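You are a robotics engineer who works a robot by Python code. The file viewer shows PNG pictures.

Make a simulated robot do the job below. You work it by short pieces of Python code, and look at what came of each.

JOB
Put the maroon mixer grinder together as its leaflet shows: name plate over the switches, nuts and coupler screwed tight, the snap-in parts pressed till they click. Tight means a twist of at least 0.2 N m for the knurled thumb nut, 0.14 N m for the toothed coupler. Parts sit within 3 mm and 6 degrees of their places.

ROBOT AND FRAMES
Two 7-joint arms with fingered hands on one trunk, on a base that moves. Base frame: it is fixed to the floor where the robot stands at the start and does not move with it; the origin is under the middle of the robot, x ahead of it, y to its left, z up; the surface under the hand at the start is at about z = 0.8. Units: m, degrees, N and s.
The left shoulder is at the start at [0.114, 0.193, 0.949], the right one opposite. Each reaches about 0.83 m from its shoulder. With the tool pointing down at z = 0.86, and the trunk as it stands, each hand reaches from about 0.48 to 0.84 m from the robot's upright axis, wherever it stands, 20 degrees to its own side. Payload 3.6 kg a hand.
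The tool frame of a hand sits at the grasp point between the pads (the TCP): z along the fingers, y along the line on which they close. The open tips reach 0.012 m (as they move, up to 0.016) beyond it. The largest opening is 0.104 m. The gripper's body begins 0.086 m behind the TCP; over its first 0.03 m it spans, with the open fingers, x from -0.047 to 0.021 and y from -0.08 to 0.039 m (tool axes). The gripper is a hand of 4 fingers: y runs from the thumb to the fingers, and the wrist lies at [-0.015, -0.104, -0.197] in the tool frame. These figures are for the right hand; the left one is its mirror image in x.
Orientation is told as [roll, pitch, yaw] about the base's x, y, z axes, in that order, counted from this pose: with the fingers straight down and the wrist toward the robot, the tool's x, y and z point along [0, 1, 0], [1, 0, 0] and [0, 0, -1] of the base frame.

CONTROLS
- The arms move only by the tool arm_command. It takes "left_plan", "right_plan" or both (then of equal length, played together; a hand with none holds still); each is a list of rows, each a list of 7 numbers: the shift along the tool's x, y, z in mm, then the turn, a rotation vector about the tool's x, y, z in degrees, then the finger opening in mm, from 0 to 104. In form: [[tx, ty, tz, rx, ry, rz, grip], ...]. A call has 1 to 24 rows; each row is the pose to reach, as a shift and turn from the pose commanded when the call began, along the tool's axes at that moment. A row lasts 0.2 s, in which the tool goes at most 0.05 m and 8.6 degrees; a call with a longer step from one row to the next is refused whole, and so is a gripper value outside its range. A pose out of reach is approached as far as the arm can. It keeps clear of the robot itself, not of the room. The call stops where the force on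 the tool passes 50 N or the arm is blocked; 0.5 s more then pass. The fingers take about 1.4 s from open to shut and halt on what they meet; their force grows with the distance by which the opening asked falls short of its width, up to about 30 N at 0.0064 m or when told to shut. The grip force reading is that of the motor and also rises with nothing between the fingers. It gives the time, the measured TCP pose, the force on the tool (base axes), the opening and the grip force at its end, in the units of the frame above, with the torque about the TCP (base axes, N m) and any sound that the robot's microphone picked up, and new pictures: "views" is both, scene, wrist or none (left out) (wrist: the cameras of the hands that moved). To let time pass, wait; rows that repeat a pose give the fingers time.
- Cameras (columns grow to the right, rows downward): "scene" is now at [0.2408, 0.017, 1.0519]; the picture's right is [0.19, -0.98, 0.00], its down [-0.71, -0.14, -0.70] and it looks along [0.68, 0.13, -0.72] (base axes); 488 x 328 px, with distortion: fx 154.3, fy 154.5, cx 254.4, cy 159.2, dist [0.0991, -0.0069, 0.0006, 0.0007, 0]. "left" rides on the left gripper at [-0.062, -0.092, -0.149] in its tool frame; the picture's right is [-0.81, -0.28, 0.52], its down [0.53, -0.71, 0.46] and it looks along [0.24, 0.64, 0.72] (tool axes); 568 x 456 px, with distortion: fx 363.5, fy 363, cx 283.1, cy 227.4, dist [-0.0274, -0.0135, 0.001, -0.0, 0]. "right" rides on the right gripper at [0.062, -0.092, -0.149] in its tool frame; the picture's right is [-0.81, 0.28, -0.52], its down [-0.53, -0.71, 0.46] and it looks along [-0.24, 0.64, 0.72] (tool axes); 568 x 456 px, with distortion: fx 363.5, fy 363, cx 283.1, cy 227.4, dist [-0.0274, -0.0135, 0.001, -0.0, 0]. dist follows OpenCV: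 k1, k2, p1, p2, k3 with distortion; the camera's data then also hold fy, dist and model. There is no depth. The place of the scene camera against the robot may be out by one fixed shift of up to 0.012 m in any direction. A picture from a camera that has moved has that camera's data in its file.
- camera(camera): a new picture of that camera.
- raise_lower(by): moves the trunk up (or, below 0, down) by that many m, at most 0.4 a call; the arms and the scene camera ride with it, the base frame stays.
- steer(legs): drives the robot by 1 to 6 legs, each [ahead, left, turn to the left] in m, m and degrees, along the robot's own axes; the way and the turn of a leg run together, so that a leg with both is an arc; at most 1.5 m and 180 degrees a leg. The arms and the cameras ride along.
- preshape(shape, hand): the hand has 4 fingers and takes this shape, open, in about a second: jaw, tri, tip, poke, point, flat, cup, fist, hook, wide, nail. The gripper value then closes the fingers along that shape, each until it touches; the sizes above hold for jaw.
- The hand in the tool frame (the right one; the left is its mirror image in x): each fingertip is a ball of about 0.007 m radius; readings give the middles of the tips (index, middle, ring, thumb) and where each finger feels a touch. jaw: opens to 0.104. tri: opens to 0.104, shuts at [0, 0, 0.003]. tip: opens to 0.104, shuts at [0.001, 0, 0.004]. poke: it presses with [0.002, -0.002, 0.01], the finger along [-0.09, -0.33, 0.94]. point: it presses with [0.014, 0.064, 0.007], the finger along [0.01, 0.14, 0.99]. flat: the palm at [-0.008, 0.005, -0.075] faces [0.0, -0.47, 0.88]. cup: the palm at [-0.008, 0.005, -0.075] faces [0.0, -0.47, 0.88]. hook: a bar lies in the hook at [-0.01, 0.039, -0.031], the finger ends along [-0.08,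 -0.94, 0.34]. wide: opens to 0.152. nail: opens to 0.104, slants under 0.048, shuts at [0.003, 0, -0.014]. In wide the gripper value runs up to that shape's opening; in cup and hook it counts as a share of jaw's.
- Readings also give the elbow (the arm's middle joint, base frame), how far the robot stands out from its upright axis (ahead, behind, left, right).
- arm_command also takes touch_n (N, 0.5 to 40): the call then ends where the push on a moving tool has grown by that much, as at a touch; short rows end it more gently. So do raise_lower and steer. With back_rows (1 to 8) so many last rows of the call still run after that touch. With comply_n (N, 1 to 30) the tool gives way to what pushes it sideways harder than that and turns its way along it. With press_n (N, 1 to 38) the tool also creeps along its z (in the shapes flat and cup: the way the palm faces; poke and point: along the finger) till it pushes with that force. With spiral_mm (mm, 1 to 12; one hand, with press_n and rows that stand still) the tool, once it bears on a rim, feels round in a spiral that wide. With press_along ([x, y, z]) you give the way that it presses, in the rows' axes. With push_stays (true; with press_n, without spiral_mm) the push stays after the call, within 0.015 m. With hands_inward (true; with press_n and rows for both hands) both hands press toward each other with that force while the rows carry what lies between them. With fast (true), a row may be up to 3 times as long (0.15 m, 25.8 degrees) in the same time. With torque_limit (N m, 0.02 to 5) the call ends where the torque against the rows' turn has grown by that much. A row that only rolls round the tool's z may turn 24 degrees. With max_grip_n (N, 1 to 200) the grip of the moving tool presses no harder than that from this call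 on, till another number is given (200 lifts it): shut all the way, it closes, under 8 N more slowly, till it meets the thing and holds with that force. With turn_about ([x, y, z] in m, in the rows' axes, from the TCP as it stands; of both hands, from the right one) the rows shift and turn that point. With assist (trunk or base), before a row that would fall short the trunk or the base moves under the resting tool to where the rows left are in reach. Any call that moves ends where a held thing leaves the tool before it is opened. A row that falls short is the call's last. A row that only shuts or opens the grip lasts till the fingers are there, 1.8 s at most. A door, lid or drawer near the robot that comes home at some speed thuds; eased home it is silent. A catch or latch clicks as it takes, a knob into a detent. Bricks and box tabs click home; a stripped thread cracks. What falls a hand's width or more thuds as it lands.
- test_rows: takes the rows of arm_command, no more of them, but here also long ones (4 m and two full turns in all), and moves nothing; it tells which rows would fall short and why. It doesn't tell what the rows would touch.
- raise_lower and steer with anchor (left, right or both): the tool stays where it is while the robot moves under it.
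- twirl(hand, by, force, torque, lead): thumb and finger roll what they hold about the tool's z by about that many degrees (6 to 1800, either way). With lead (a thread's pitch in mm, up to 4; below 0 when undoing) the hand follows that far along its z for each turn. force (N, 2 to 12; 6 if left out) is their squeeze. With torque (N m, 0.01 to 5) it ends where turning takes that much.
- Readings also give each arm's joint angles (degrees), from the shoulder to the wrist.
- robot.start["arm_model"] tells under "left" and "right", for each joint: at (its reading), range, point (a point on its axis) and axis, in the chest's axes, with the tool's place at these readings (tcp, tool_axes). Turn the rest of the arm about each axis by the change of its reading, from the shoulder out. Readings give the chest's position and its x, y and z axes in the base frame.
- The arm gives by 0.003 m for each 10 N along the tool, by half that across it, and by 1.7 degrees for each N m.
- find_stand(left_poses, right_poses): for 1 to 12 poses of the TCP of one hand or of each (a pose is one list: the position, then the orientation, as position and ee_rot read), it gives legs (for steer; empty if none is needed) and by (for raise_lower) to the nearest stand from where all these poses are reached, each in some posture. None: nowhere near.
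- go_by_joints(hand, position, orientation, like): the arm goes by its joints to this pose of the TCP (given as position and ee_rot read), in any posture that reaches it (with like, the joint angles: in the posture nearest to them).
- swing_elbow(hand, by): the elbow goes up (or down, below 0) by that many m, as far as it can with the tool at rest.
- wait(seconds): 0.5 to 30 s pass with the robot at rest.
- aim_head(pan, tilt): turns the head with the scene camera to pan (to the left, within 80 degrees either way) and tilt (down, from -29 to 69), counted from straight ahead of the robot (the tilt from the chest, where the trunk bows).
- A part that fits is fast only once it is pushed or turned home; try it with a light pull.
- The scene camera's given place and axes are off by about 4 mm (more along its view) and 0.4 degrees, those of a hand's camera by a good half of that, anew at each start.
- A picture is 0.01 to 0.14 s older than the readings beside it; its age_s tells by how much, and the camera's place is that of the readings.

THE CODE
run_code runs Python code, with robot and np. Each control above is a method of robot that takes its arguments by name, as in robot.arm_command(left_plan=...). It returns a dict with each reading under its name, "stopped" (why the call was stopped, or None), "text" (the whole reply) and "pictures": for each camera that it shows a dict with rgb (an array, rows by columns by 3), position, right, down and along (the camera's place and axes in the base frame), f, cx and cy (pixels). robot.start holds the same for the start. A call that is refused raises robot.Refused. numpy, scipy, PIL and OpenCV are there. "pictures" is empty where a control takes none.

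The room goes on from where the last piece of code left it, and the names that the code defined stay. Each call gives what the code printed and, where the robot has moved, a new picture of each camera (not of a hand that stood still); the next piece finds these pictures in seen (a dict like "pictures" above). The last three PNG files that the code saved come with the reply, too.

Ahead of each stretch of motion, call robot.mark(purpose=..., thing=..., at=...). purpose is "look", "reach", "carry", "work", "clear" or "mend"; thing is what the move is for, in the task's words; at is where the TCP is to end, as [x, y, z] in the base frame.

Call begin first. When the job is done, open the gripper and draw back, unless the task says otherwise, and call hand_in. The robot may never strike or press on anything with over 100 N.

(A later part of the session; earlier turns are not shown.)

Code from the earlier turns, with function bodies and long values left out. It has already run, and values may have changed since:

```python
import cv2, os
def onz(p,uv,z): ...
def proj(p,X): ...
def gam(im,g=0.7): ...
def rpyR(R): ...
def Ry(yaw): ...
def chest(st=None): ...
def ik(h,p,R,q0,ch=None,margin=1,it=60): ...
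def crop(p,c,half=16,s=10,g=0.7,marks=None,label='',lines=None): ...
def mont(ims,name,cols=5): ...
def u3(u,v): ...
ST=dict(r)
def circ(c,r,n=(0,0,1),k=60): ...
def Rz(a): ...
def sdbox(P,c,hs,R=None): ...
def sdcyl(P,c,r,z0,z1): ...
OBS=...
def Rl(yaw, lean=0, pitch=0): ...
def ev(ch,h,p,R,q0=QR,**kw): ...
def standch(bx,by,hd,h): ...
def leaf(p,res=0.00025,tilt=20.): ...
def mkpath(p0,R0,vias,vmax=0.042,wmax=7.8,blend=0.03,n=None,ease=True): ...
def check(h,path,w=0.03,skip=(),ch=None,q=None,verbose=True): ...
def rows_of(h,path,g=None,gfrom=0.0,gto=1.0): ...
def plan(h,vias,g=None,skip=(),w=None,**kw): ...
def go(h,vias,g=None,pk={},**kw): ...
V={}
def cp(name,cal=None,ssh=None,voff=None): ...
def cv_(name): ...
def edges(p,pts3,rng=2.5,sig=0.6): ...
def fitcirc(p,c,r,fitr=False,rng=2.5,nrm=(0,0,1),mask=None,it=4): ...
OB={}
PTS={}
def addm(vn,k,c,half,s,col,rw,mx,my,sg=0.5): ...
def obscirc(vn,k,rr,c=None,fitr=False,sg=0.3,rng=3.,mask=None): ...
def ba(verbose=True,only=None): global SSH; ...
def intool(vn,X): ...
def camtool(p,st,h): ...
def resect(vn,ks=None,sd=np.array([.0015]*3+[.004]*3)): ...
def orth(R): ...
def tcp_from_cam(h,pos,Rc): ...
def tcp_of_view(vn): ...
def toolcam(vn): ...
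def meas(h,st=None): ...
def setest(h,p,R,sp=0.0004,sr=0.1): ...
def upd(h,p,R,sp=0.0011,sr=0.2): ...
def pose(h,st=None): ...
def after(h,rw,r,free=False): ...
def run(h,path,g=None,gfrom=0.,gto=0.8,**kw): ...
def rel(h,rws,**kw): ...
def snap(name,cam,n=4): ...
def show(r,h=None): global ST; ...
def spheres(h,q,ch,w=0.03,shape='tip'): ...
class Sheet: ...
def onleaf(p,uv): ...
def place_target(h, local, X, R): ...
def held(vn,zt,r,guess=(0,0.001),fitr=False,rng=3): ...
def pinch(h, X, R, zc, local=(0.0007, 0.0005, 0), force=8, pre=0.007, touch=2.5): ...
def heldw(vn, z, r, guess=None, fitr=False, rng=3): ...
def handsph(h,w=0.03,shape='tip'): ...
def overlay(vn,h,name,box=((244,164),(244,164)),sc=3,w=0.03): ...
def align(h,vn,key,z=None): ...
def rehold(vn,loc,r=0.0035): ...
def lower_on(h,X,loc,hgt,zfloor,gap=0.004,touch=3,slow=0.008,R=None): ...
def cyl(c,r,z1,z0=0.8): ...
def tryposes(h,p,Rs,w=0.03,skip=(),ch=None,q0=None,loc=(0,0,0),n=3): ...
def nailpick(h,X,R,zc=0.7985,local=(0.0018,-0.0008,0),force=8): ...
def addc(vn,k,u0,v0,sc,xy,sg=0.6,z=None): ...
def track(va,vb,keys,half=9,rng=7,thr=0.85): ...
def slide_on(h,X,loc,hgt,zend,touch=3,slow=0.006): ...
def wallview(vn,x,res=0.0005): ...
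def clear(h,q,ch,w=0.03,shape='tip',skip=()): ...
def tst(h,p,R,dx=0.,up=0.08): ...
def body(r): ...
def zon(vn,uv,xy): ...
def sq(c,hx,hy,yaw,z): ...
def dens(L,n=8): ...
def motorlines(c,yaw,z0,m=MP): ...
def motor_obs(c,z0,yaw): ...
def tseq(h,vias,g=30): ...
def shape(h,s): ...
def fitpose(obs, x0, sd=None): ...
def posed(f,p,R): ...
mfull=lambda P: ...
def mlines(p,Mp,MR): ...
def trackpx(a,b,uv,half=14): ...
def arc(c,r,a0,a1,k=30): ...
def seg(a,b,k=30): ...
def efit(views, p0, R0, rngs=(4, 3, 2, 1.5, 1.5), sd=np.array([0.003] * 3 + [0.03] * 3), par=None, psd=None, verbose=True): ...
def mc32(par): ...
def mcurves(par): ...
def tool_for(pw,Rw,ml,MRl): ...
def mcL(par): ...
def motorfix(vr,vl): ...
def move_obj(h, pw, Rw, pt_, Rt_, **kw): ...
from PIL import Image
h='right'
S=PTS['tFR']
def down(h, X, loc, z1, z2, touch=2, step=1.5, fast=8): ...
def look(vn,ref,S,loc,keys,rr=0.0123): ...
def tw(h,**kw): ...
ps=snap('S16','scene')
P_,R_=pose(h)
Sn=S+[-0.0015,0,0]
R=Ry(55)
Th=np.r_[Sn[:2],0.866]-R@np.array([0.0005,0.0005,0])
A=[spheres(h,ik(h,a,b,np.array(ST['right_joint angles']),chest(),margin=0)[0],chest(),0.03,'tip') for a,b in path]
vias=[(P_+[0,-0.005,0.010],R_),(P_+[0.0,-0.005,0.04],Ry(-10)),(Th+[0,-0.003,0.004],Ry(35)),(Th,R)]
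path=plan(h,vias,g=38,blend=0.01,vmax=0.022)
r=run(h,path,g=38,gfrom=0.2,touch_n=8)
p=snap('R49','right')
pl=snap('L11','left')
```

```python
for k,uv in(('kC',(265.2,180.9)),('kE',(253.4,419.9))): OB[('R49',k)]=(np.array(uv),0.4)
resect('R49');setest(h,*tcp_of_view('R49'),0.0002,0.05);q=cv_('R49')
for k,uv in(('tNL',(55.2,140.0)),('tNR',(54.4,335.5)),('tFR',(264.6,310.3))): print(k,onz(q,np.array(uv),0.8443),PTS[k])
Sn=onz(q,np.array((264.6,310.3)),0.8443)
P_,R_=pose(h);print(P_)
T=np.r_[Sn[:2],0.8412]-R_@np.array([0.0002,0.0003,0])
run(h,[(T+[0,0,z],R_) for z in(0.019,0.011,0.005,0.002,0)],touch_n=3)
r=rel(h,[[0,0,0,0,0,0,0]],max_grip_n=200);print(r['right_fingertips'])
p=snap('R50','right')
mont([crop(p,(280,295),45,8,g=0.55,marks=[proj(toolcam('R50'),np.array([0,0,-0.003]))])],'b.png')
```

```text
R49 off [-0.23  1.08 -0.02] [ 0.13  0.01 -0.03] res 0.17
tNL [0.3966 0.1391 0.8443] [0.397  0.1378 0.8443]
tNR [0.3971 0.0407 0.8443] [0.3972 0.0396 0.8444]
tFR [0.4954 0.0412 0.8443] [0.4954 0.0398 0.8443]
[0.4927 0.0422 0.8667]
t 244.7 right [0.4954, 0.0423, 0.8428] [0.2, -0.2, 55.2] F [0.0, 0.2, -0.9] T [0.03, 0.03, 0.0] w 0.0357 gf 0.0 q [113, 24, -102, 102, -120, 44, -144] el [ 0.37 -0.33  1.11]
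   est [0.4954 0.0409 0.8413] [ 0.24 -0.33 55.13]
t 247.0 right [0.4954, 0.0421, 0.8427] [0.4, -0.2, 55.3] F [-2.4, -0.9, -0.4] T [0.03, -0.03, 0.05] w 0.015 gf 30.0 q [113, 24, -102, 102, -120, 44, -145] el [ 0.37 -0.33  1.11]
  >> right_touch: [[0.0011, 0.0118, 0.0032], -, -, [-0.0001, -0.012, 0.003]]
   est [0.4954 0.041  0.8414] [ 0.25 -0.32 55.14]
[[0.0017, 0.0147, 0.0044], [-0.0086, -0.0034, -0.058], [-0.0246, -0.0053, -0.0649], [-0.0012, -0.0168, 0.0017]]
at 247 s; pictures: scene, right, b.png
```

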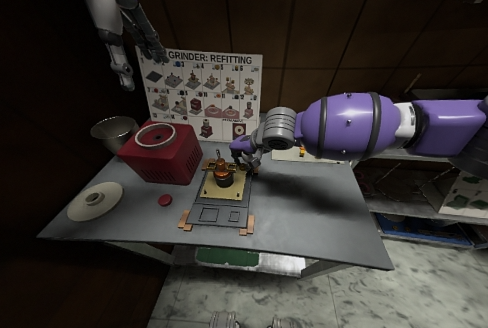

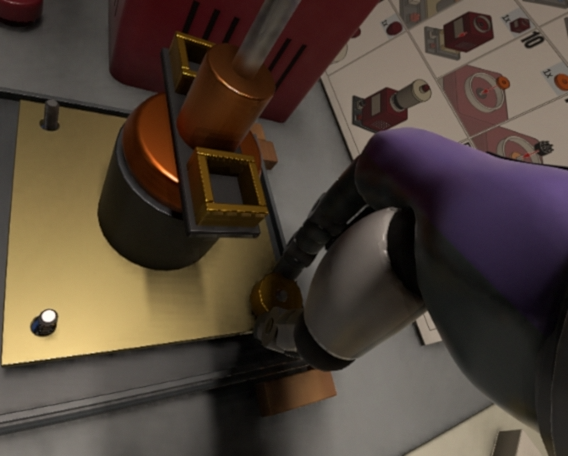

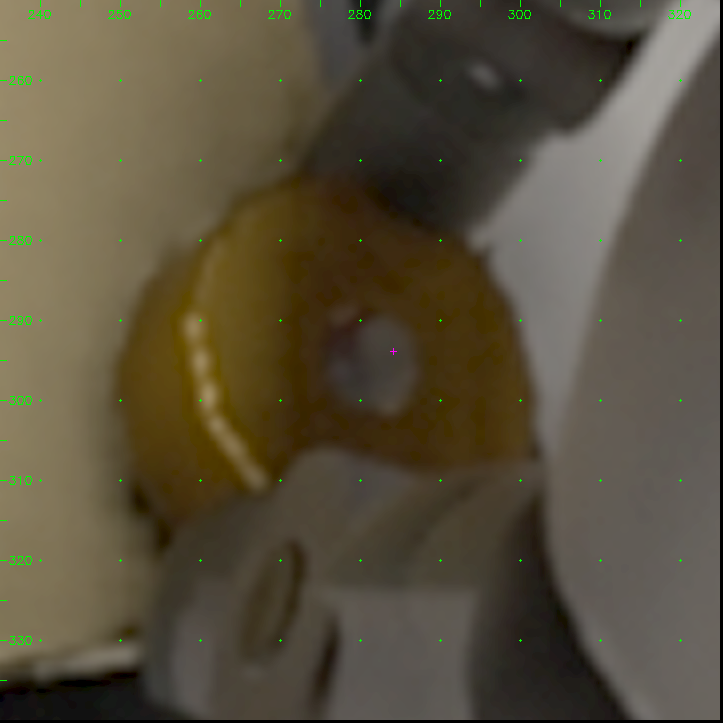

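```python
robot.mark(purpose='work',thing='knurled thumb nut',at=[0.4954,0.041,0.8414])
r=rel(h,[[0,0,0,0,0,1.5*(i+1),0] for i in range(14)],torque_limit=0.24);print(r['right_fingertips'])
p=snap('R51','right')
mont([crop(cp('R50'),(280,295),40,8,g=0.55),crop(p,(280,295),40,8,g=0.55)],'b.png')
```

```text
t 250.1 right [0.4954, 0.0419, 0.8426] [0.3, -0.3, 34.5] F [-1.3, -2.8, -0.8] T [0.02, 0.0, 0.06] w 0.015 gf 30.4 q [110, 22, -98, 107, -136, 60, -116] el [ 0.37 -0.31  1.09]
  >> right_touch: [[0.0013, 0.0103, 0.0032], -, -, [0.0009, -0.013, 0.0037]]
   est [0.4954 0.0411 0.8416] [ 0.34 -0.22 34.22]
[[0.0017, 0.0147, 0.0044], [-0.0074, -0.0017, -0.0591], [-0.025, -0.0036, -0.065], [-0.0001, -0.0167, 0.0032]]
at 250 s; pictures: scene, right, b.png
```

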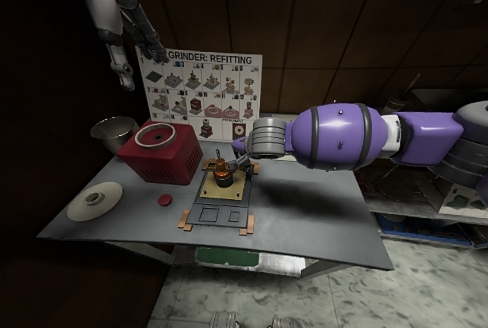

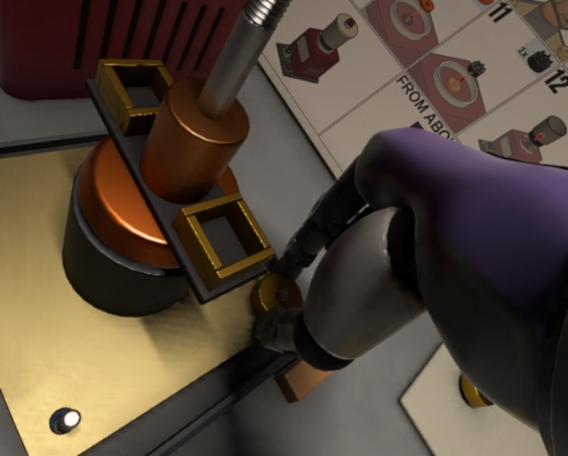

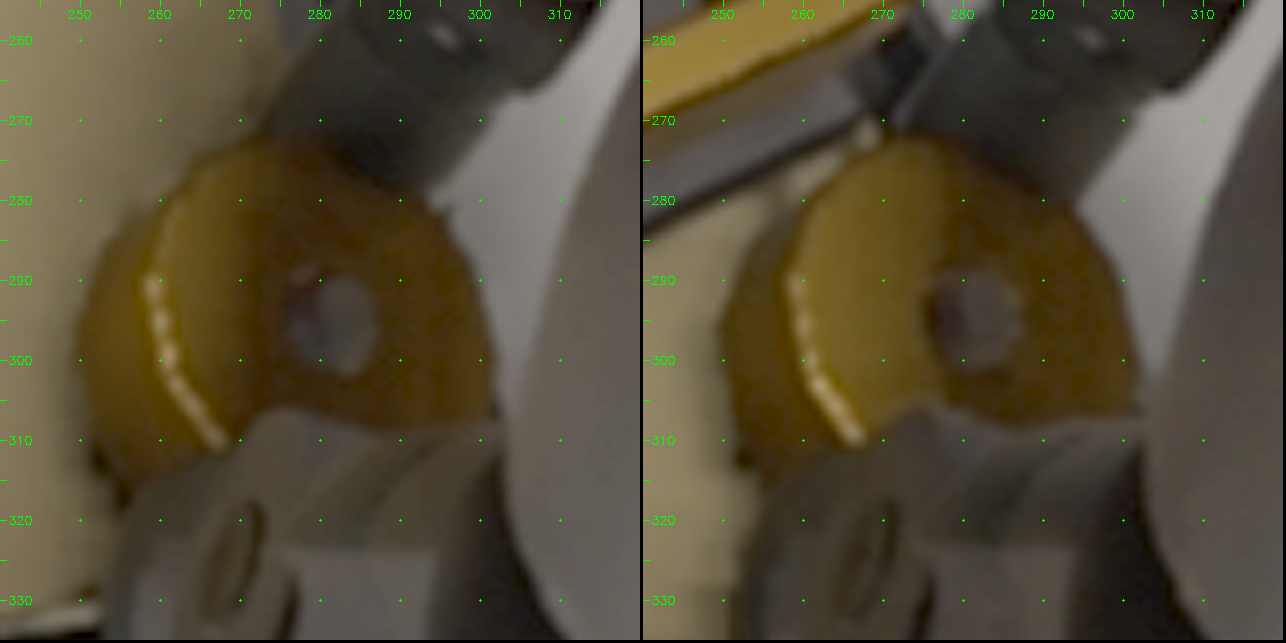

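```python
c=robot.camera(camera='right');print([k for k in c.keys()]);print(c['text'][:600])
t=robot.test_rows(right_plan=[[0,0,0,0,0,0,0]]);print([k for k in t.keys()])
print([(j['range']) for j in robot.start['arm_model']['right']['joints']] if 'joints' in robot.start['arm_model']['right'] else robot.start['arm_model']['right'])
for yaw in(70,60,50,40,30,20,10,0,-10,-20):
    Rr=Ry(yaw);qq,ep,er=ik(h,np.r_[Sn[:2],0.8414],Rr,np.array(ST['right_joint angles']),chest(),margin=0)
    a,rr=spheres(h,qq,chest(),0.022,'tip');d=OBS['motor'](a)-rr;print(yaw,round(ep),round(er),qq.round(0),d.round(3)[1:16])
```

```text
['stopped', 'text', 'taken', 'pictures']
taken
['stopped', 'text', 'every row is in reach', 'right fingertips at the last pose, as now bent (base frame)', 'pictures']
{'at': [167.1, 44.24, -63.45, 106.14, -82.61, 115.16, -116.54], 'range': [[-66.0, 170.0], [-23.0, 147.0], [-147.0, 147.0], [2.0, 144.0], [-164.0, 164.0], [-115.0, 115.0], [-172.0, 172.0]], 'point': [[0.02, -0.1246, 0.0], [0.02, -0.1926, 0.0], [0.035, -0.2579, 0.0654], [0.0613, -0.3916, 0.2385], [0.033, -0.3313, 0.3086], [-0.0315, -0.1728, 0.4038], [0.0223, -0.1727, 0.3921]], 'axis': [[0.0, -1.0, 0.0], [0.9748, 0.0, -0.2232], [0.1599, -0.6976, 0.6984], [-0.9416, -0.3202, -0.1043], [-0.3291, 0.8096, 0.486], [-0.1917, 0.4467, -0.8739], [0.9768, 0.0004, -0.214]], 'slides': [False, False, False, False, False, False, False], 'tcp': [0.1763, -0.1577, 0.3222], 'tool_axes': [[-0.0005, 1.0, -0.0001], [0.7588, 0.0004, 0.6513], [0.6513, 0.0003, -0.7588]]}
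70 0 0 [ 117.   23. -107.   97.  -99.   36. -172.] [0.021 0.025 0.069 0.003 0.03  0.032 0.031 0.063 0.083 0.119 0.096 0.035 0.055 0.037 0.054]
60 0 0 [ 115.   24. -104.  101. -114.   41. -152.] [0.027 0.029 0.072 0.003 0.029 0.026 0.03  0.06  0.078 0.113 0.087 0.04  0.055 0.037 0.053]
50 0 0 [ 112.   24. -101.  104. -125.   48. -136.] [0.033 0.033 0.073 0.003 0.029 0.021 0.029 0.056 0.072 0.105 0.076 0.044 0.056 0.036 0.051]
40 0 0 [ 110.   23.  -99.  106. -133.   56. -123.] [0.036 0.037 0.073 0.003 0.026 0.015 0.027 0.052 0.064 0.097 0.064 0.045 0.055 0.035 0.049]
30 0 0 [ 109.   21.  -98.  107. -137.   64. -112.] [0.037 0.041 0.073 0.003 0.022 0.008 0.025 0.045 0.056 0.088 0.053 0.046 0.055 0.033 0.046]
20 0 0 [ 108.   19.  -97.  107. -140.   73. -102.] [0.038 0.046 0.072 0.003 0.018 0.002 0.024 0.038 0.047 0.079 0.042 0.046 0.054 0.032 0.043]
10 0 0 [ 107.   16.  -96.  106. -142.   81.  -93.] [ 0.039  0.05   0.07   0.003  0.015 -0.004  0.022  0.03   0.037  0.069  0.033  0.046  0.053  0.031  0.039]
0 0 0 [ 106.   13.  -95.  104. -142.   88.  -85.] [ 0.04   0.053  0.068  0.003  0.012 -0.009  0.02   0.021  0.027  0.06   0.026  0.045  0.053  0.029  0.036]
-10 0 0 [ 104.    9.  -94.  102. -142.   95.  -78.] [ 0.04   0.056  0.065  0.003  0.008 -0.01   0.019  0.013  0.017  0.051  0.024  0.044  0.053  0.028  0.032]
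-20 0 0 [ 103.    6.  -92.   98. -142.  102.  -71.] [ 0.04   0.057  0.061  0.003  0.004 -0.01   0.017  0.004  0.007  0.044  0.026  0.044  0.054  0.026  0.027]
at 250 s; pictures: scene
```

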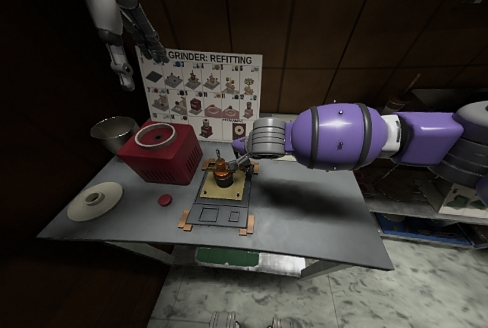

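```python
def stroke(h,back,turn,lim=0.24,step=3.0,gopen=32):
    if back:
        n=int(np.ceil(back/14));rel(h,[[0,0,0,0,0,0,gopen]]+[[0,0,0,0,0,-back*(i+1)/n,gopen] for i in range(n)]+[[0,0,0,0,0,-back,0]])
    n=int(np.ceil(turn/step))
    r=rel(h,[[0,0,0,0,0,turn*(i+1)/n,0] for i in range(n)],torque_limit=lim);print(r[h+'_fingertips'][0],r[h+'_fingertips'][3]);return r
r=stroke(h,0,9)
if not r['stopped']: r=stroke(h,40,40)
p=snap('R52','right')
mont([crop(cp('R51'),(280,295),40,8,g=0.55),crop(p,(280,295),40,8,g=0.55)],'b.png')
```

```text
t 251.1 right [0.4954, 0.0422, 0.8425] [0.5, -0.3, 25.5] F [-1.0, -3.0, 0.0] T [0.01, -0.01, 0.04] w 0.0149 gf 30.0 q [110, 20, -99, 108, -139, 67, -106] el [ 0.37 -0.3   1.09]
  >> right_touch: [[0.0006, 0.0105, 0.0044], -, -, [0.0007, -0.0126, 0.0027]]
   est [0.4955 0.0412 0.8417] [ 0.41 -0.21 25.3 ]
[0.0017, 0.0147, 0.0044] [-0.001, -0.0169, 0.0022]
t 254.4 right [0.4955, 0.0425, 0.8424] [0.2, -0.4, 65.3] F [0.0, -0.4, 0.2] T [0.06, 0.0, 0.04] w 0.0143 gf 30.4 q [116, 24, -104, 99, -107, 38, -162] el [ 0.37 -0.33  1.12]
  >> right_touch: [[-0.0004, 0.0119, 0.0029], -, -, [-0.0004, -0.012, 0.0029]]
   est [0.4955 0.0415 0.8419] [ 0.19 -0.41 65.3 ]
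t 257.7 right [0.4946, 0.0402, 0.842] [0.5, 0.1, 25.5] F [0.8, -0.9, -0.2] T [0.0, -0.08, 0.15] w 0.0141 gf 30.7 q [110, 20, -98, 107, -138, 67, -106] el [ 0.37 -0.3   1.09]
  >> right_touch: [[-0.0002, 0.0121, 0.0042], -, -, [0.0007, -0.0137, 0.0028]]
   est [0.4952 0.0411 0.8419] [ 0.46 -0.04 25.41]
[0.0017, 0.0147, 0.0044] [-0.0003, -0.017, 0.0026]
at 258 s; pictures: scene, right, b.png
```

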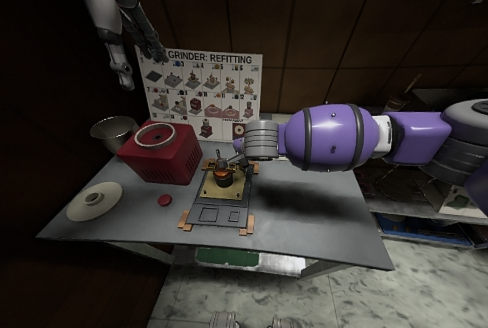

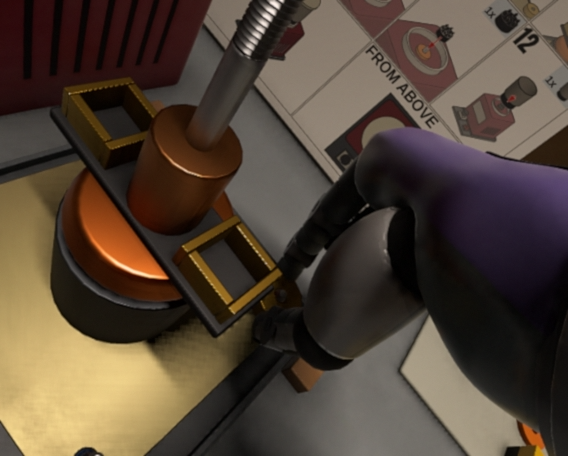

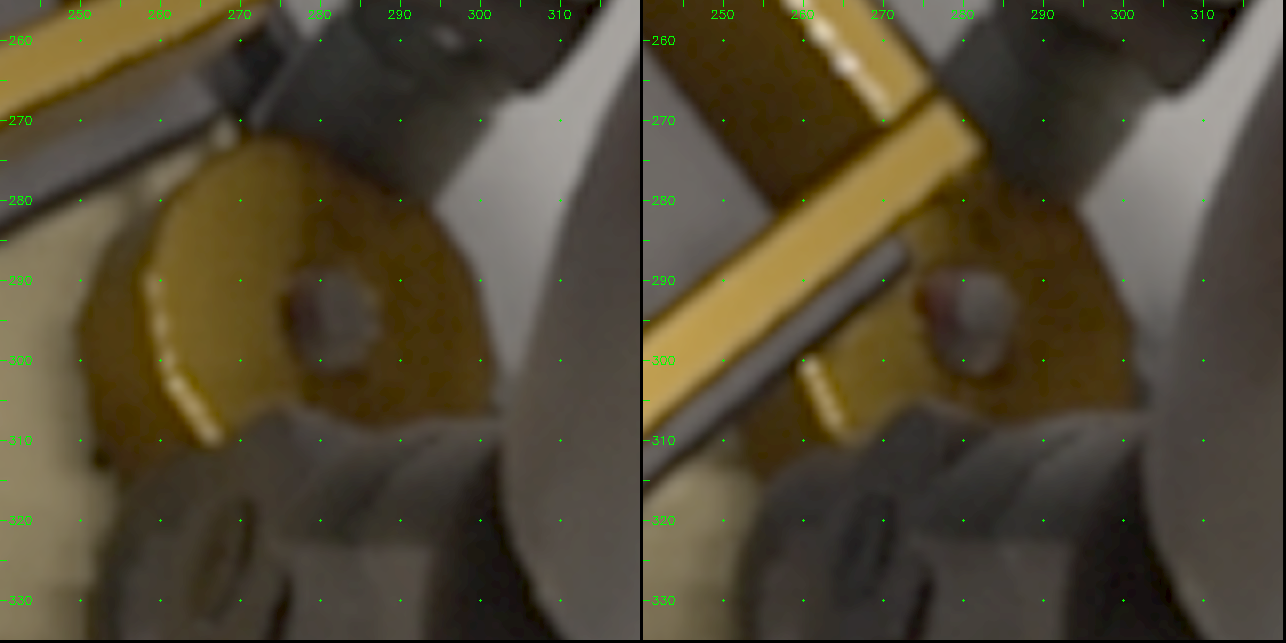

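```python
r=stroke(h,40,40,lim=0.25,step=2.5)
p=snap('R53','right')
mont([crop(cp('R50'),(280,295),40,8,g=0.55),crop(p,(280,295),40,8,g=0.55)],'b.png')
```

```text
t 261.2 right [0.4933, 0.0412, 0.8431] [0.3, -0.2, 65.3] F [-0.2, 0.5, -0.9] T [0.0, -0.02, 0.08] w 0.018 gf 30.2 q [117, 24, -106, 99, -107, 38, -162] el [ 0.37 -0.32  1.12]
  >> right_touch: [[0.0002, 0.0132, 0.0038], -, -, [0.0, -0.0119, 0.0015]]
   est [0.4949 0.0411 0.8423] [ 0.32 -0.26 65.38]
STOP: stopped in row 16 (right hand): the held thing left the tool; the commanded pose is now the measured one
t 267.7 right [0.4992, 0.047, 0.8482] [1.2, -1.0, 25.3] F [4.6, 5.6, 2.7] T [0.04, -0.09, -0.01] w 0.0099 gf 17.6 q [111, 20, -99, 107, -138, 66, -105] el [ 0.38 -0.3   1.09]
   est [0.4992 0.047  0.8482] [ 1.2 -1.  25.3]
[0.0019, 0.0021, 0.0005] [0.0117, 0.0081, -0.0049]
at 268 s; pictures: scene, right, b.png
```

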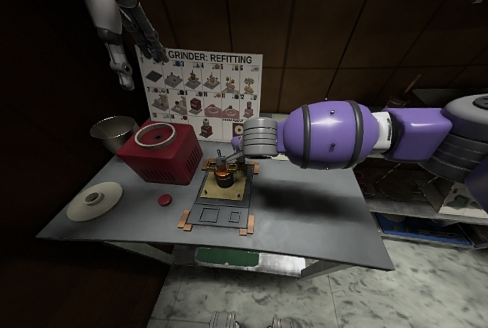

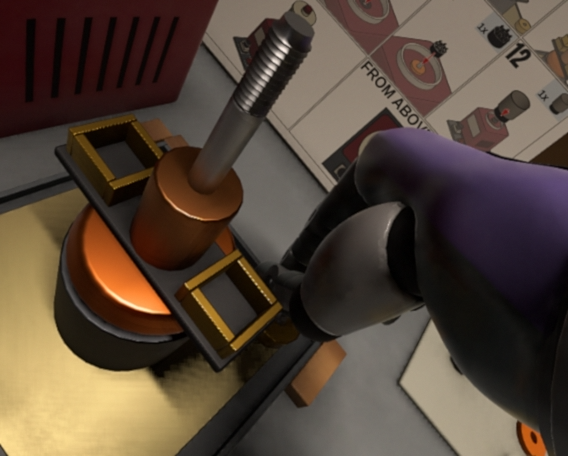

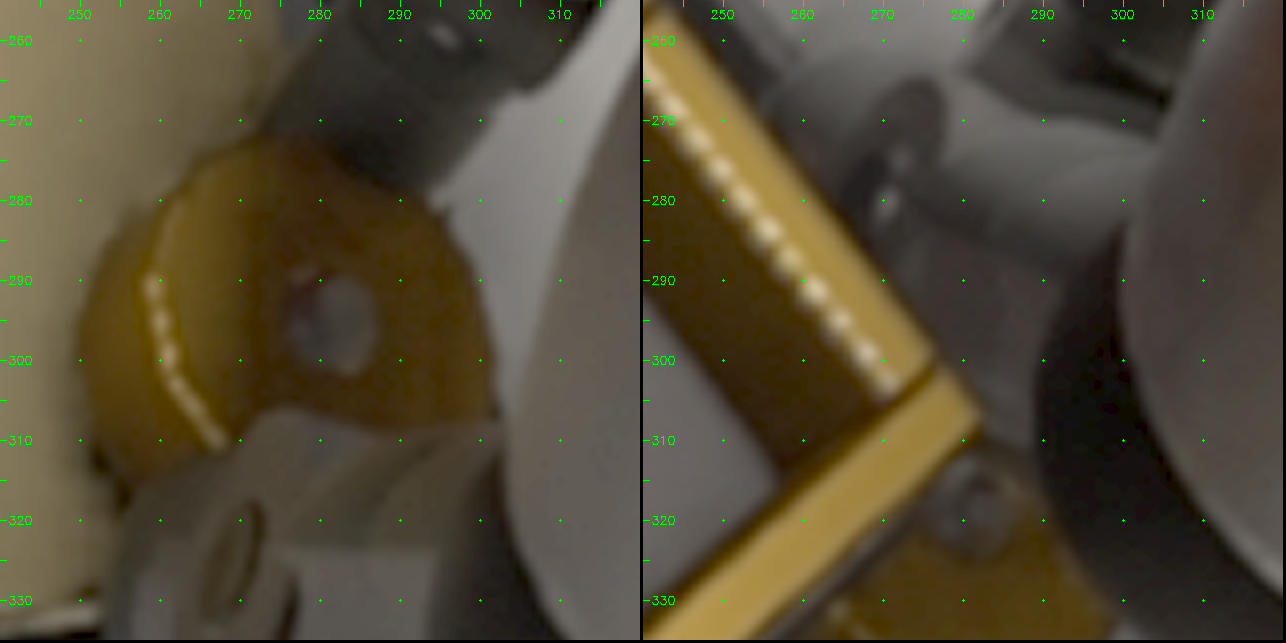

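```python
robot.mark(purpose='mend',thing='knurled thumb nut',at=[0.4954,0.041,0.840])
P_,R_=pose(h)
R=Rl(62,0,0)
for pt in(5,-5):
    Rp=Rl(62,0,pt);print(pt,'thumb z',(Rp@np.array([0,-0.017,0.002]))[2],'index z',(Rp@np.array([0,0.015,0.0044]))[2])
path=[(P_+[-0.001,-0.002,0.008],R_),(P_+[-0.002,-0.003,0.012],R_)]
run(h,path[:1],g=20)
run(h,[path[1]],g=36)
p=snap('R54','right')
```

```text
5 thumb z -0.0005107417694733022 index z -0.005690592812818553
-5 thumb z -0.0034740370228936806 index z -0.0030759205303888086
t 269.1 right [0.4956, 0.0422, 0.8551] [0.9, -0.7, 25.4] F [0.6, -0.8, 0.1] T [0.03, 0.01, 0.02] w 0.0239 gf 0.2 q [111, 20, -98, 108, -137, 67, -106] el [ 0.38 -0.3   1.1 ]
   est [0.4975 0.0444 0.8561] [ 1.11 -0.92 25.36]
t 269.7 right [0.4958, 0.0425, 0.8597] [0.9, -0.6, 25.5] F [-0.5, 0.2, -0.3] T [0.03, -0.02, -0.04] w 0.0335 gf 0.0 q [112, 20, -98, 109, -137, 67, -106] el [ 0.38 -0.31  1.1 ]
   est [0.4967 0.0437 0.8602] [ 1.12 -0.91 25.38]
at 270 s; pictures: scene, right
```

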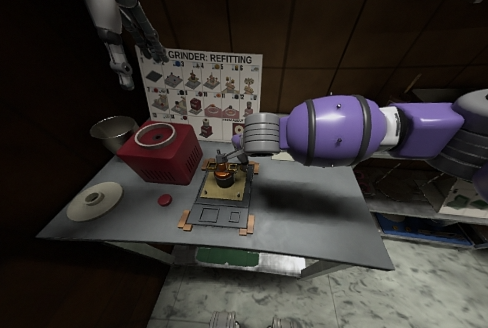

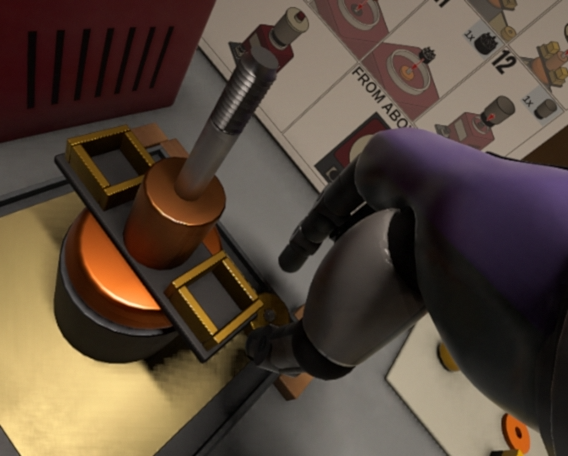

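```python
setest(h,*meas(h),0.001,0.2)
R=Rl(60,0,-5);T=np.r_[Sn[:2],0.8405]-R@np.array([0.0002,0.0,0.003]);T[2]=0.857
r=go(h,[(T,R)],g=36)
p=snap('R55','right');track('R49','R55',['kC','kE'],half=8,rng=7,thr=0.7);q=cv_('R55')
mont([crop(q,proj(q,Sn),40,10,g=0.55,lines=[proj(q,circ(Sn,0.0022)),proj(q,circ(np.r_[Sn[:2],0.8415],0.0123))])],'b.png')
```

```text
t 272.1 right [0.4943, 0.0409, 0.8549] [0.0, -5.0, 59.9] F [0.2, 0.2, -1.4] T [0.01, 0.02, 0.03] w 0.0337 gf 0.1 q [116, 27, -104, 105, -120, 37, -148] el [ 0.37 -0.34  1.12]
   est [0.4949 0.0409 0.856 ] [ 0.   -5.   59.94]
tracked [('kC', [0.0, 0.5], 0.98), ('kE', [-2.8, 1.0], 0.9)]
off [ 1.36 -0.12  0.32] [-0.12 -0.02  0.39] res px 0.18
at 272 s; pictures: scene, right, b.png
```

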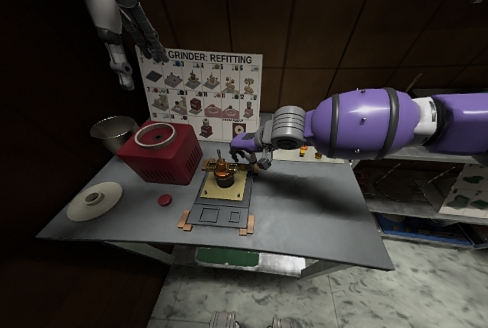

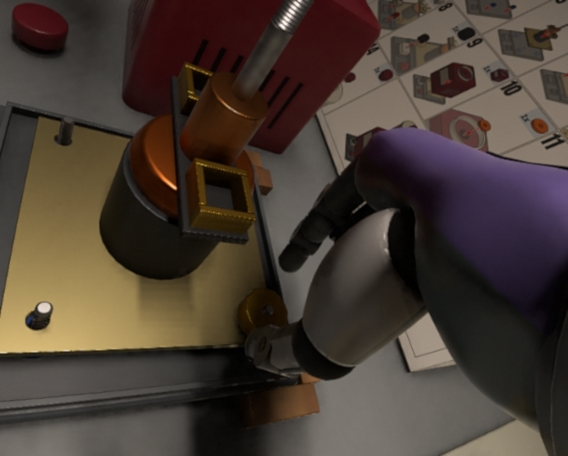

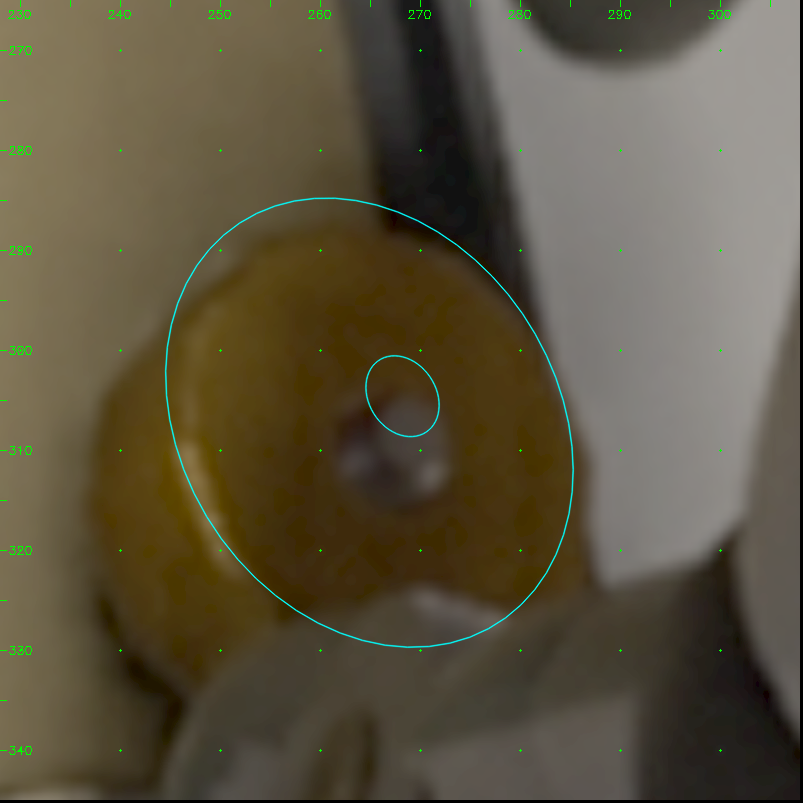

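```python
Sn=onz(q,np.array((269.3,309.0)),0.8443);print(Sn,pose(h)[0])
P_,R_=pose(h)
T=np.r_[Sn[:2],0.8365]-R_@np.array([0.0002,0.0,0.0035]);print(T)
run(h,[(T+[0,0,z],R_) for z in(0.010,0.005,0.002,0.0005,-0.001,-0.002)],touch_n=2)
r=rel(h,[[0,0,0,0,0,0,0]],max_grip_n=24);print(r['right_fingertips'])
p=snap('R56','right');track('R49','R56',['kC','kE'],half=8,rng=7,thr=0.7);print(pose(h)[0])
mont([crop(p,(280,295),45,8,g=0.55,marks=[proj(toolcam('R56'),np.array([0,0,-0.003]))])],'b.png')
```

```text
[0.4955 0.0388 0.8443] [0.4961 0.0414 0.8557]
[0.4955 0.0385 0.84  ]
STOP: stopped in row 6 (right hand): the force on the tool changed by as much as was asked; the commanded pose now lies on the row's line, as far along as the tool got
t 274.1 right [0.494, 0.0398, 0.8386] [0.0, -5.0, 59.9] F [-0.1, 0.1, -0.5] T [0.0, 0.0, 0.02] w 0.0338 gf 0.1 q [114, 27, -105, 104, -122, 36, -148] el [ 0.36 -0.34  1.11]
   est [0.4955 0.0387 0.8387] [-0.09 -4.97 60.33]
t 275.4 right [0.4929, 0.0401, 0.8418] [-0.2, -5.1, 60.0] F [-2.5, -2.6, 9.6] T [-0.09, 0.11, -0.02] w 0.0071 gf 23.3 q [114, 27, -104, 104, -121, 36, -148] el [ 0.36 -0.34  1.11]
   est [0.4953 0.0388 0.8399] [-0.1  -4.98 60.3 ]
[[0.0013, 0.0109, 0.0051], [-0.0083, -0.003, -0.0473], [-0.0245, -0.0072, -0.0561], [-0.0001, -0.0163, 0.0043]]
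tracked [('kC', [0.2, 3.0], 0.97), ('kE', [0.2, 3.5], 0.85)]
off [-0.63  1.1   1.27] [ 0.07 -0.01  0.08] res px 0.06
[0.4947 0.0403 0.8418]
at 275 s; pictures: scene, right, b.png
```

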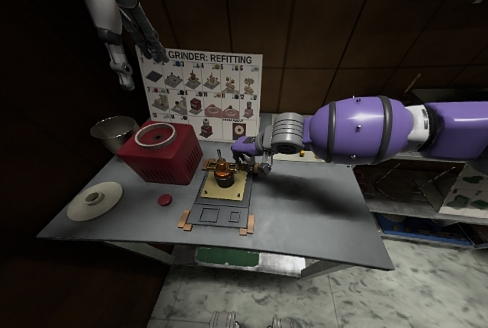

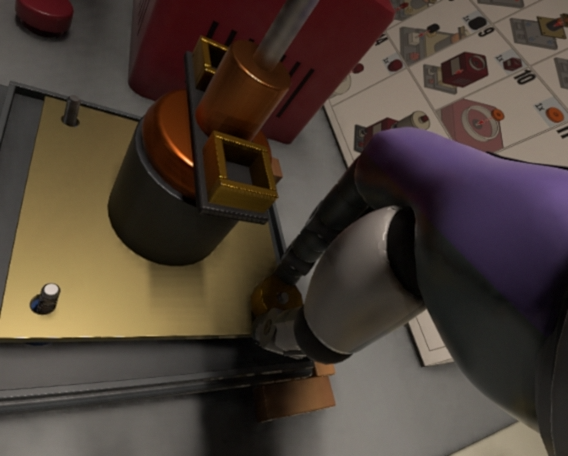

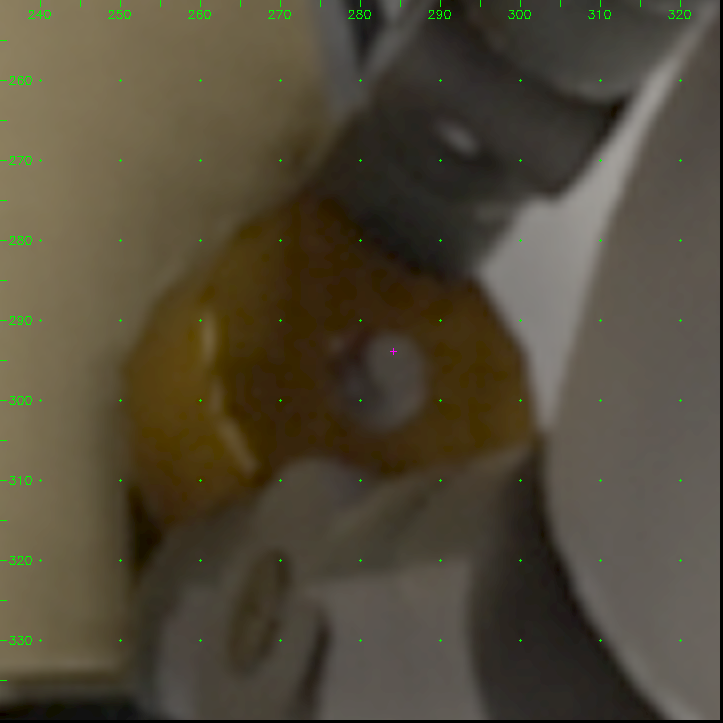

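```python
pl=snap('L12','left');ps=snap('S17','scene');q=cv_('R56');tc=toolcam('R56')
ft=np.array(r['right_fingertips'])
def ball(cam,c,rad):
    n=c-cam['position'];return proj(cam,circ(c,rad,n/np.linalg.norm(n)))
tc0=toolcam('R50')
mont([crop(tc,(280,295),45,7,g=0.45,lines=[ball(tc,ft[0],0.007),ball(tc,ft[3],0.007)]),
 crop(tc0,(280,295),45,7,g=0.45,lines=[ball(tc0,np.array([0.0017,0.0147,0.0044]),0.007),ball(tc0,np.array([-0.0012,-0.0168,0.0017]),0.007)]),
 crop(pl,(545,300),30,10,g=0.5),crop(ps,proj(ps,Sn),20,15,g=0.5)],'a.png',2)
for d in np.eye(3): print(proj(tc,d*0.001)-proj(tc,np.zeros(3)))
print(r['text'])
```

```text
[-1.6366 -0.9765]
[ 0.5611 -1.6706]
[-1.0236  0.6336]
time_s: 275.4
left_position: [0.485, 0.1987, 1.1255]
left_ee_rot: [-0.1, -0.1, 0.1]
left_wrist_force: [-0.1, 0.5, -0.3]
left_mean force: [-0.18, -0.09, 0.16]
left_ft_torque: [0.01, 0.01, 0.0]
left_width: 0.1037
left_grip_force: 0.1
left_shape: jaw
left_fingertips: [[-0.0064, 0.0581, 0.0033], [0.0108, 0.0596, 0.0036], [0.028, 0.0597, 0.0003], [0.0, -0.0587, 0.0018]]
left_joint angles: [118.7, 58.9, -52.1, 118.8, 75.4, -102.2, 52.1]
left_elbow: [0.2568, 0.418, 1.1579]
right_position: [0.4929, 0.0401, 0.8418]
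right_ee_rot: [-0.2, -5.1, 60.0]
right_wrist_force: [-2.5, -2.6, 9.6]
right_mean force: [-1.06, -1.41, 4.7]
right_ft_torque: [-0.09, 0.11, -0.02]
right_width: 0.0071
right_grip_force: 23.3
right_shape: tip
right_fingertips: [[0.0013, 0.0109, 0.0051], [-0.0083, -0.003, -0.0473], [-0.0245, -0.0072, -0.0561], [-0.0001, -0.0163, 0.0043]]
right_joint angles: [114.0, 27.2, -104.5, 104.2, -121.4, 36.3, -147.6]
right_elbow: [0.3633, -0.3403, 1.1097]
right joints allow a turn about the tool's z of: [360.0, -10.0]
trunk travel left (down, up): [-0.379, 0.157]
robot x, y, heading: [0.0046, -0.0309, 0.2]
stands out: [0.56, 0.265, 0.523, 0.375]
chest position: [0.0582, -0.0294, 1.1562]
chest axes: [[0.8682, 0.0025, -0.4963], [-0.0029, 1.0, 0.0], [0.4963, 0.0014, 0.8682]]
head pan, tilt: [5.1, 50.0]
at 275 s; pictures: a.png
```

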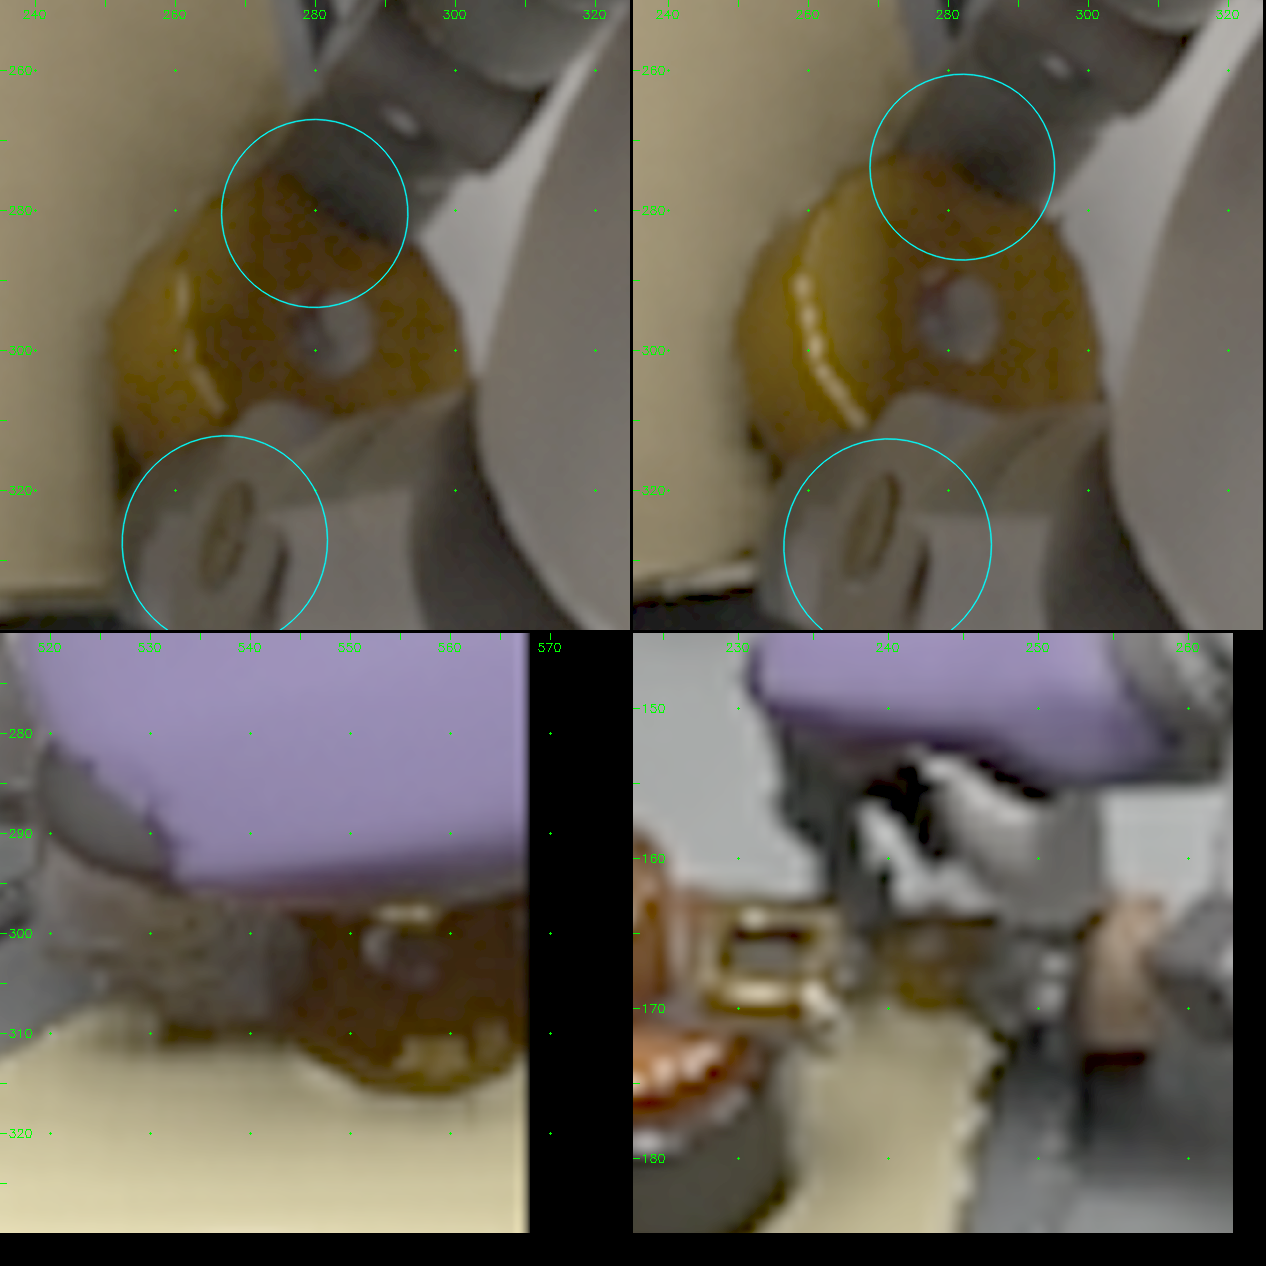

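```python
P_,R_=pose(h);up=R_.T@np.array([0,0,1.]);u=up*2.0
r=rel(h,[np.r_[u*0.5,0,0,0,32],np.r_[u,0,0,0,32],np.r_[u,0,0,0,32],np.r_[u,0,0,0,32]])
r=rel(h,[[0,0,0,0,0,0,0]],max_grip_n=16);print(r['right_fingertips'])
p=snap('R57','right');track('R49','R57',['kC','kE'],half=8,rng=7,thr=0.7);print(pose(h)[0])
tc=toolcam('R57');ft=np.array(r['right_fingertips'])
mont([crop(tc,(280,295),45,8,g=0.5,marks=[proj(tc,np.array([0,0,-0.003]))],lines=[ball(tc,ft[0],0.007),ball(tc,ft[3],0.007)])],'b.png')
```

```text
t 276.6 right [0.4943, 0.0391, 0.8417] [0.0, -5.0, 60.0] F [-0.4, 0.2, -0.3] T [0.01, -0.01, 0.0] w 0.0327 gf 0.1 q [114, 27, -104, 104, -122, 36, -148] el [ 0.37 -0.34  1.11]
   est [0.4947 0.0403 0.8437] [-0.06 -5.06 60.33]
t 278.1 right [0.4945, 0.0388, 0.8416] [-0.1, -5.0, 60.0] F [-0.3, -1.3, -0.6] T [0.0, -0.02, 0.01] w 0.0203 gf 15.3 q [114, 27, -104, 104, -122, 36, -148] el [ 0.37 -0.34  1.11]
  >> right_touch: [[0.0008, 0.0123, 0.0029], -, -, [0.0006, -0.0121, 0.0025]]
   est [0.4946 0.0402 0.8436] [-0.07 -5.06 60.3 ]
[[0.0011, 0.0162, 0.0039], [-0.0089, -0.0023, -0.0529], [-0.0256, -0.0078, -0.0609], [0.0002, -0.0157, 0.0021]]
tracked [('kC', [1.2, -4.2], 0.97), ('kE', [1.5, -5.0], 0.8)]
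off [ 0.28 -1.46 -2.32] [-0.14  0.04 -0.02] res px 0.06
[0.4949 0.0382 0.8408]
at 278 s; pictures: scene, right, b.png
```

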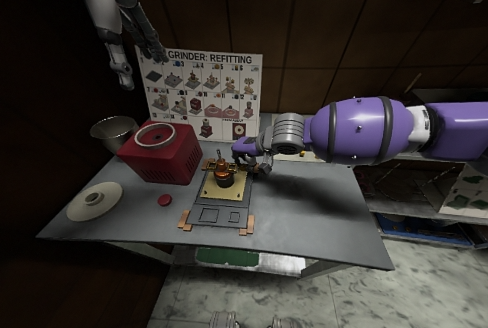

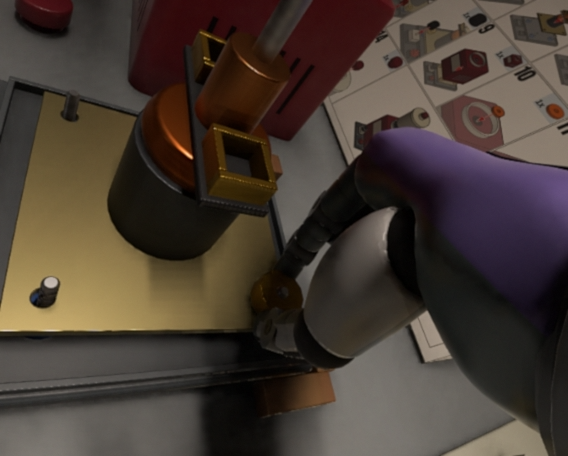

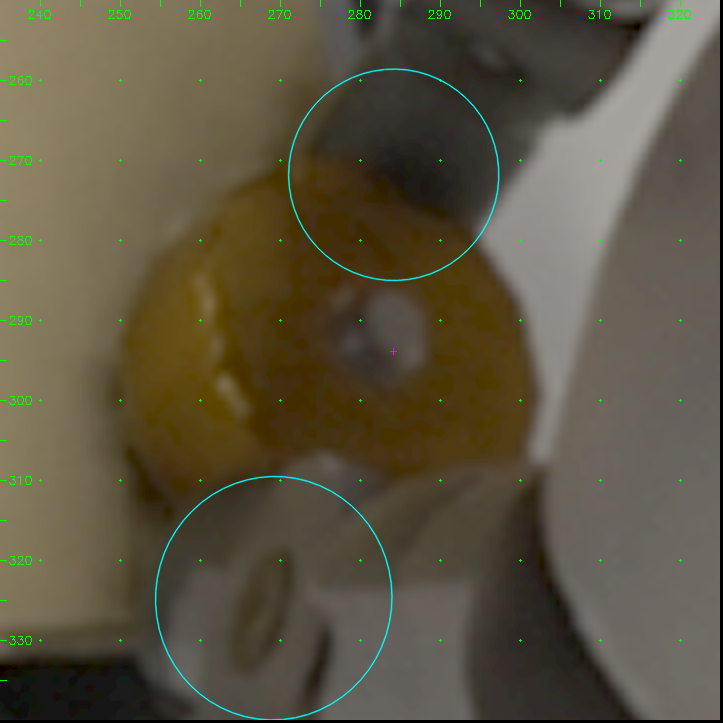

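```python
robot.mark(purpose='work',thing='knurled thumb nut',at=[0.495,0.039,0.841])
def twist(h,turn,lim=0.24,step=2.0,about=(0,0,0.003)):
    ax=pose(h)[1].T@np.array([0,0,-1.]);n=int(np.ceil(turn/step))
    r=rel(h,[np.r_[0,0,0,ax*turn*(i+1)/n,0] for i in range(n)],torque_limit=lim,turn_about=list(about));print(r[h+'_fingertips'][0],r[h+'_fingertips'][3]);return r
r=twist(h,16,0.24,1.6)
p=snap('R58','right');tc=toolcam('R58')
mont([crop(toolcam('R57'),(280,295),40,8,g=0.5),crop(tc,(280,295),40,8,g=0.5)],'b.png')
```

```text
t 280.4 right [0.4939, 0.039, 0.8413] [0.3, -5.0, 44.0] F [-2.0, -1.2, 0.3] T [-0.03, 0.0, 0.01] w 0.0156 gf 15.9 q [109, 26, -99, 109, -138, 51, -124] el [ 0.36 -0.34  1.08]
  >> right_touch: [[0.0038, 0.0109, 0.0028], -, -, [-0.0035, -0.0111, 0.0027]]
   est [0.4948 0.0383 0.8408] [-0.04 -4.93 44.2 ]
[0.0046, 0.012, 0.0029] [-0.0043, -0.0141, 0.0019]
at 280 s; pictures: scene, right, b.png
```

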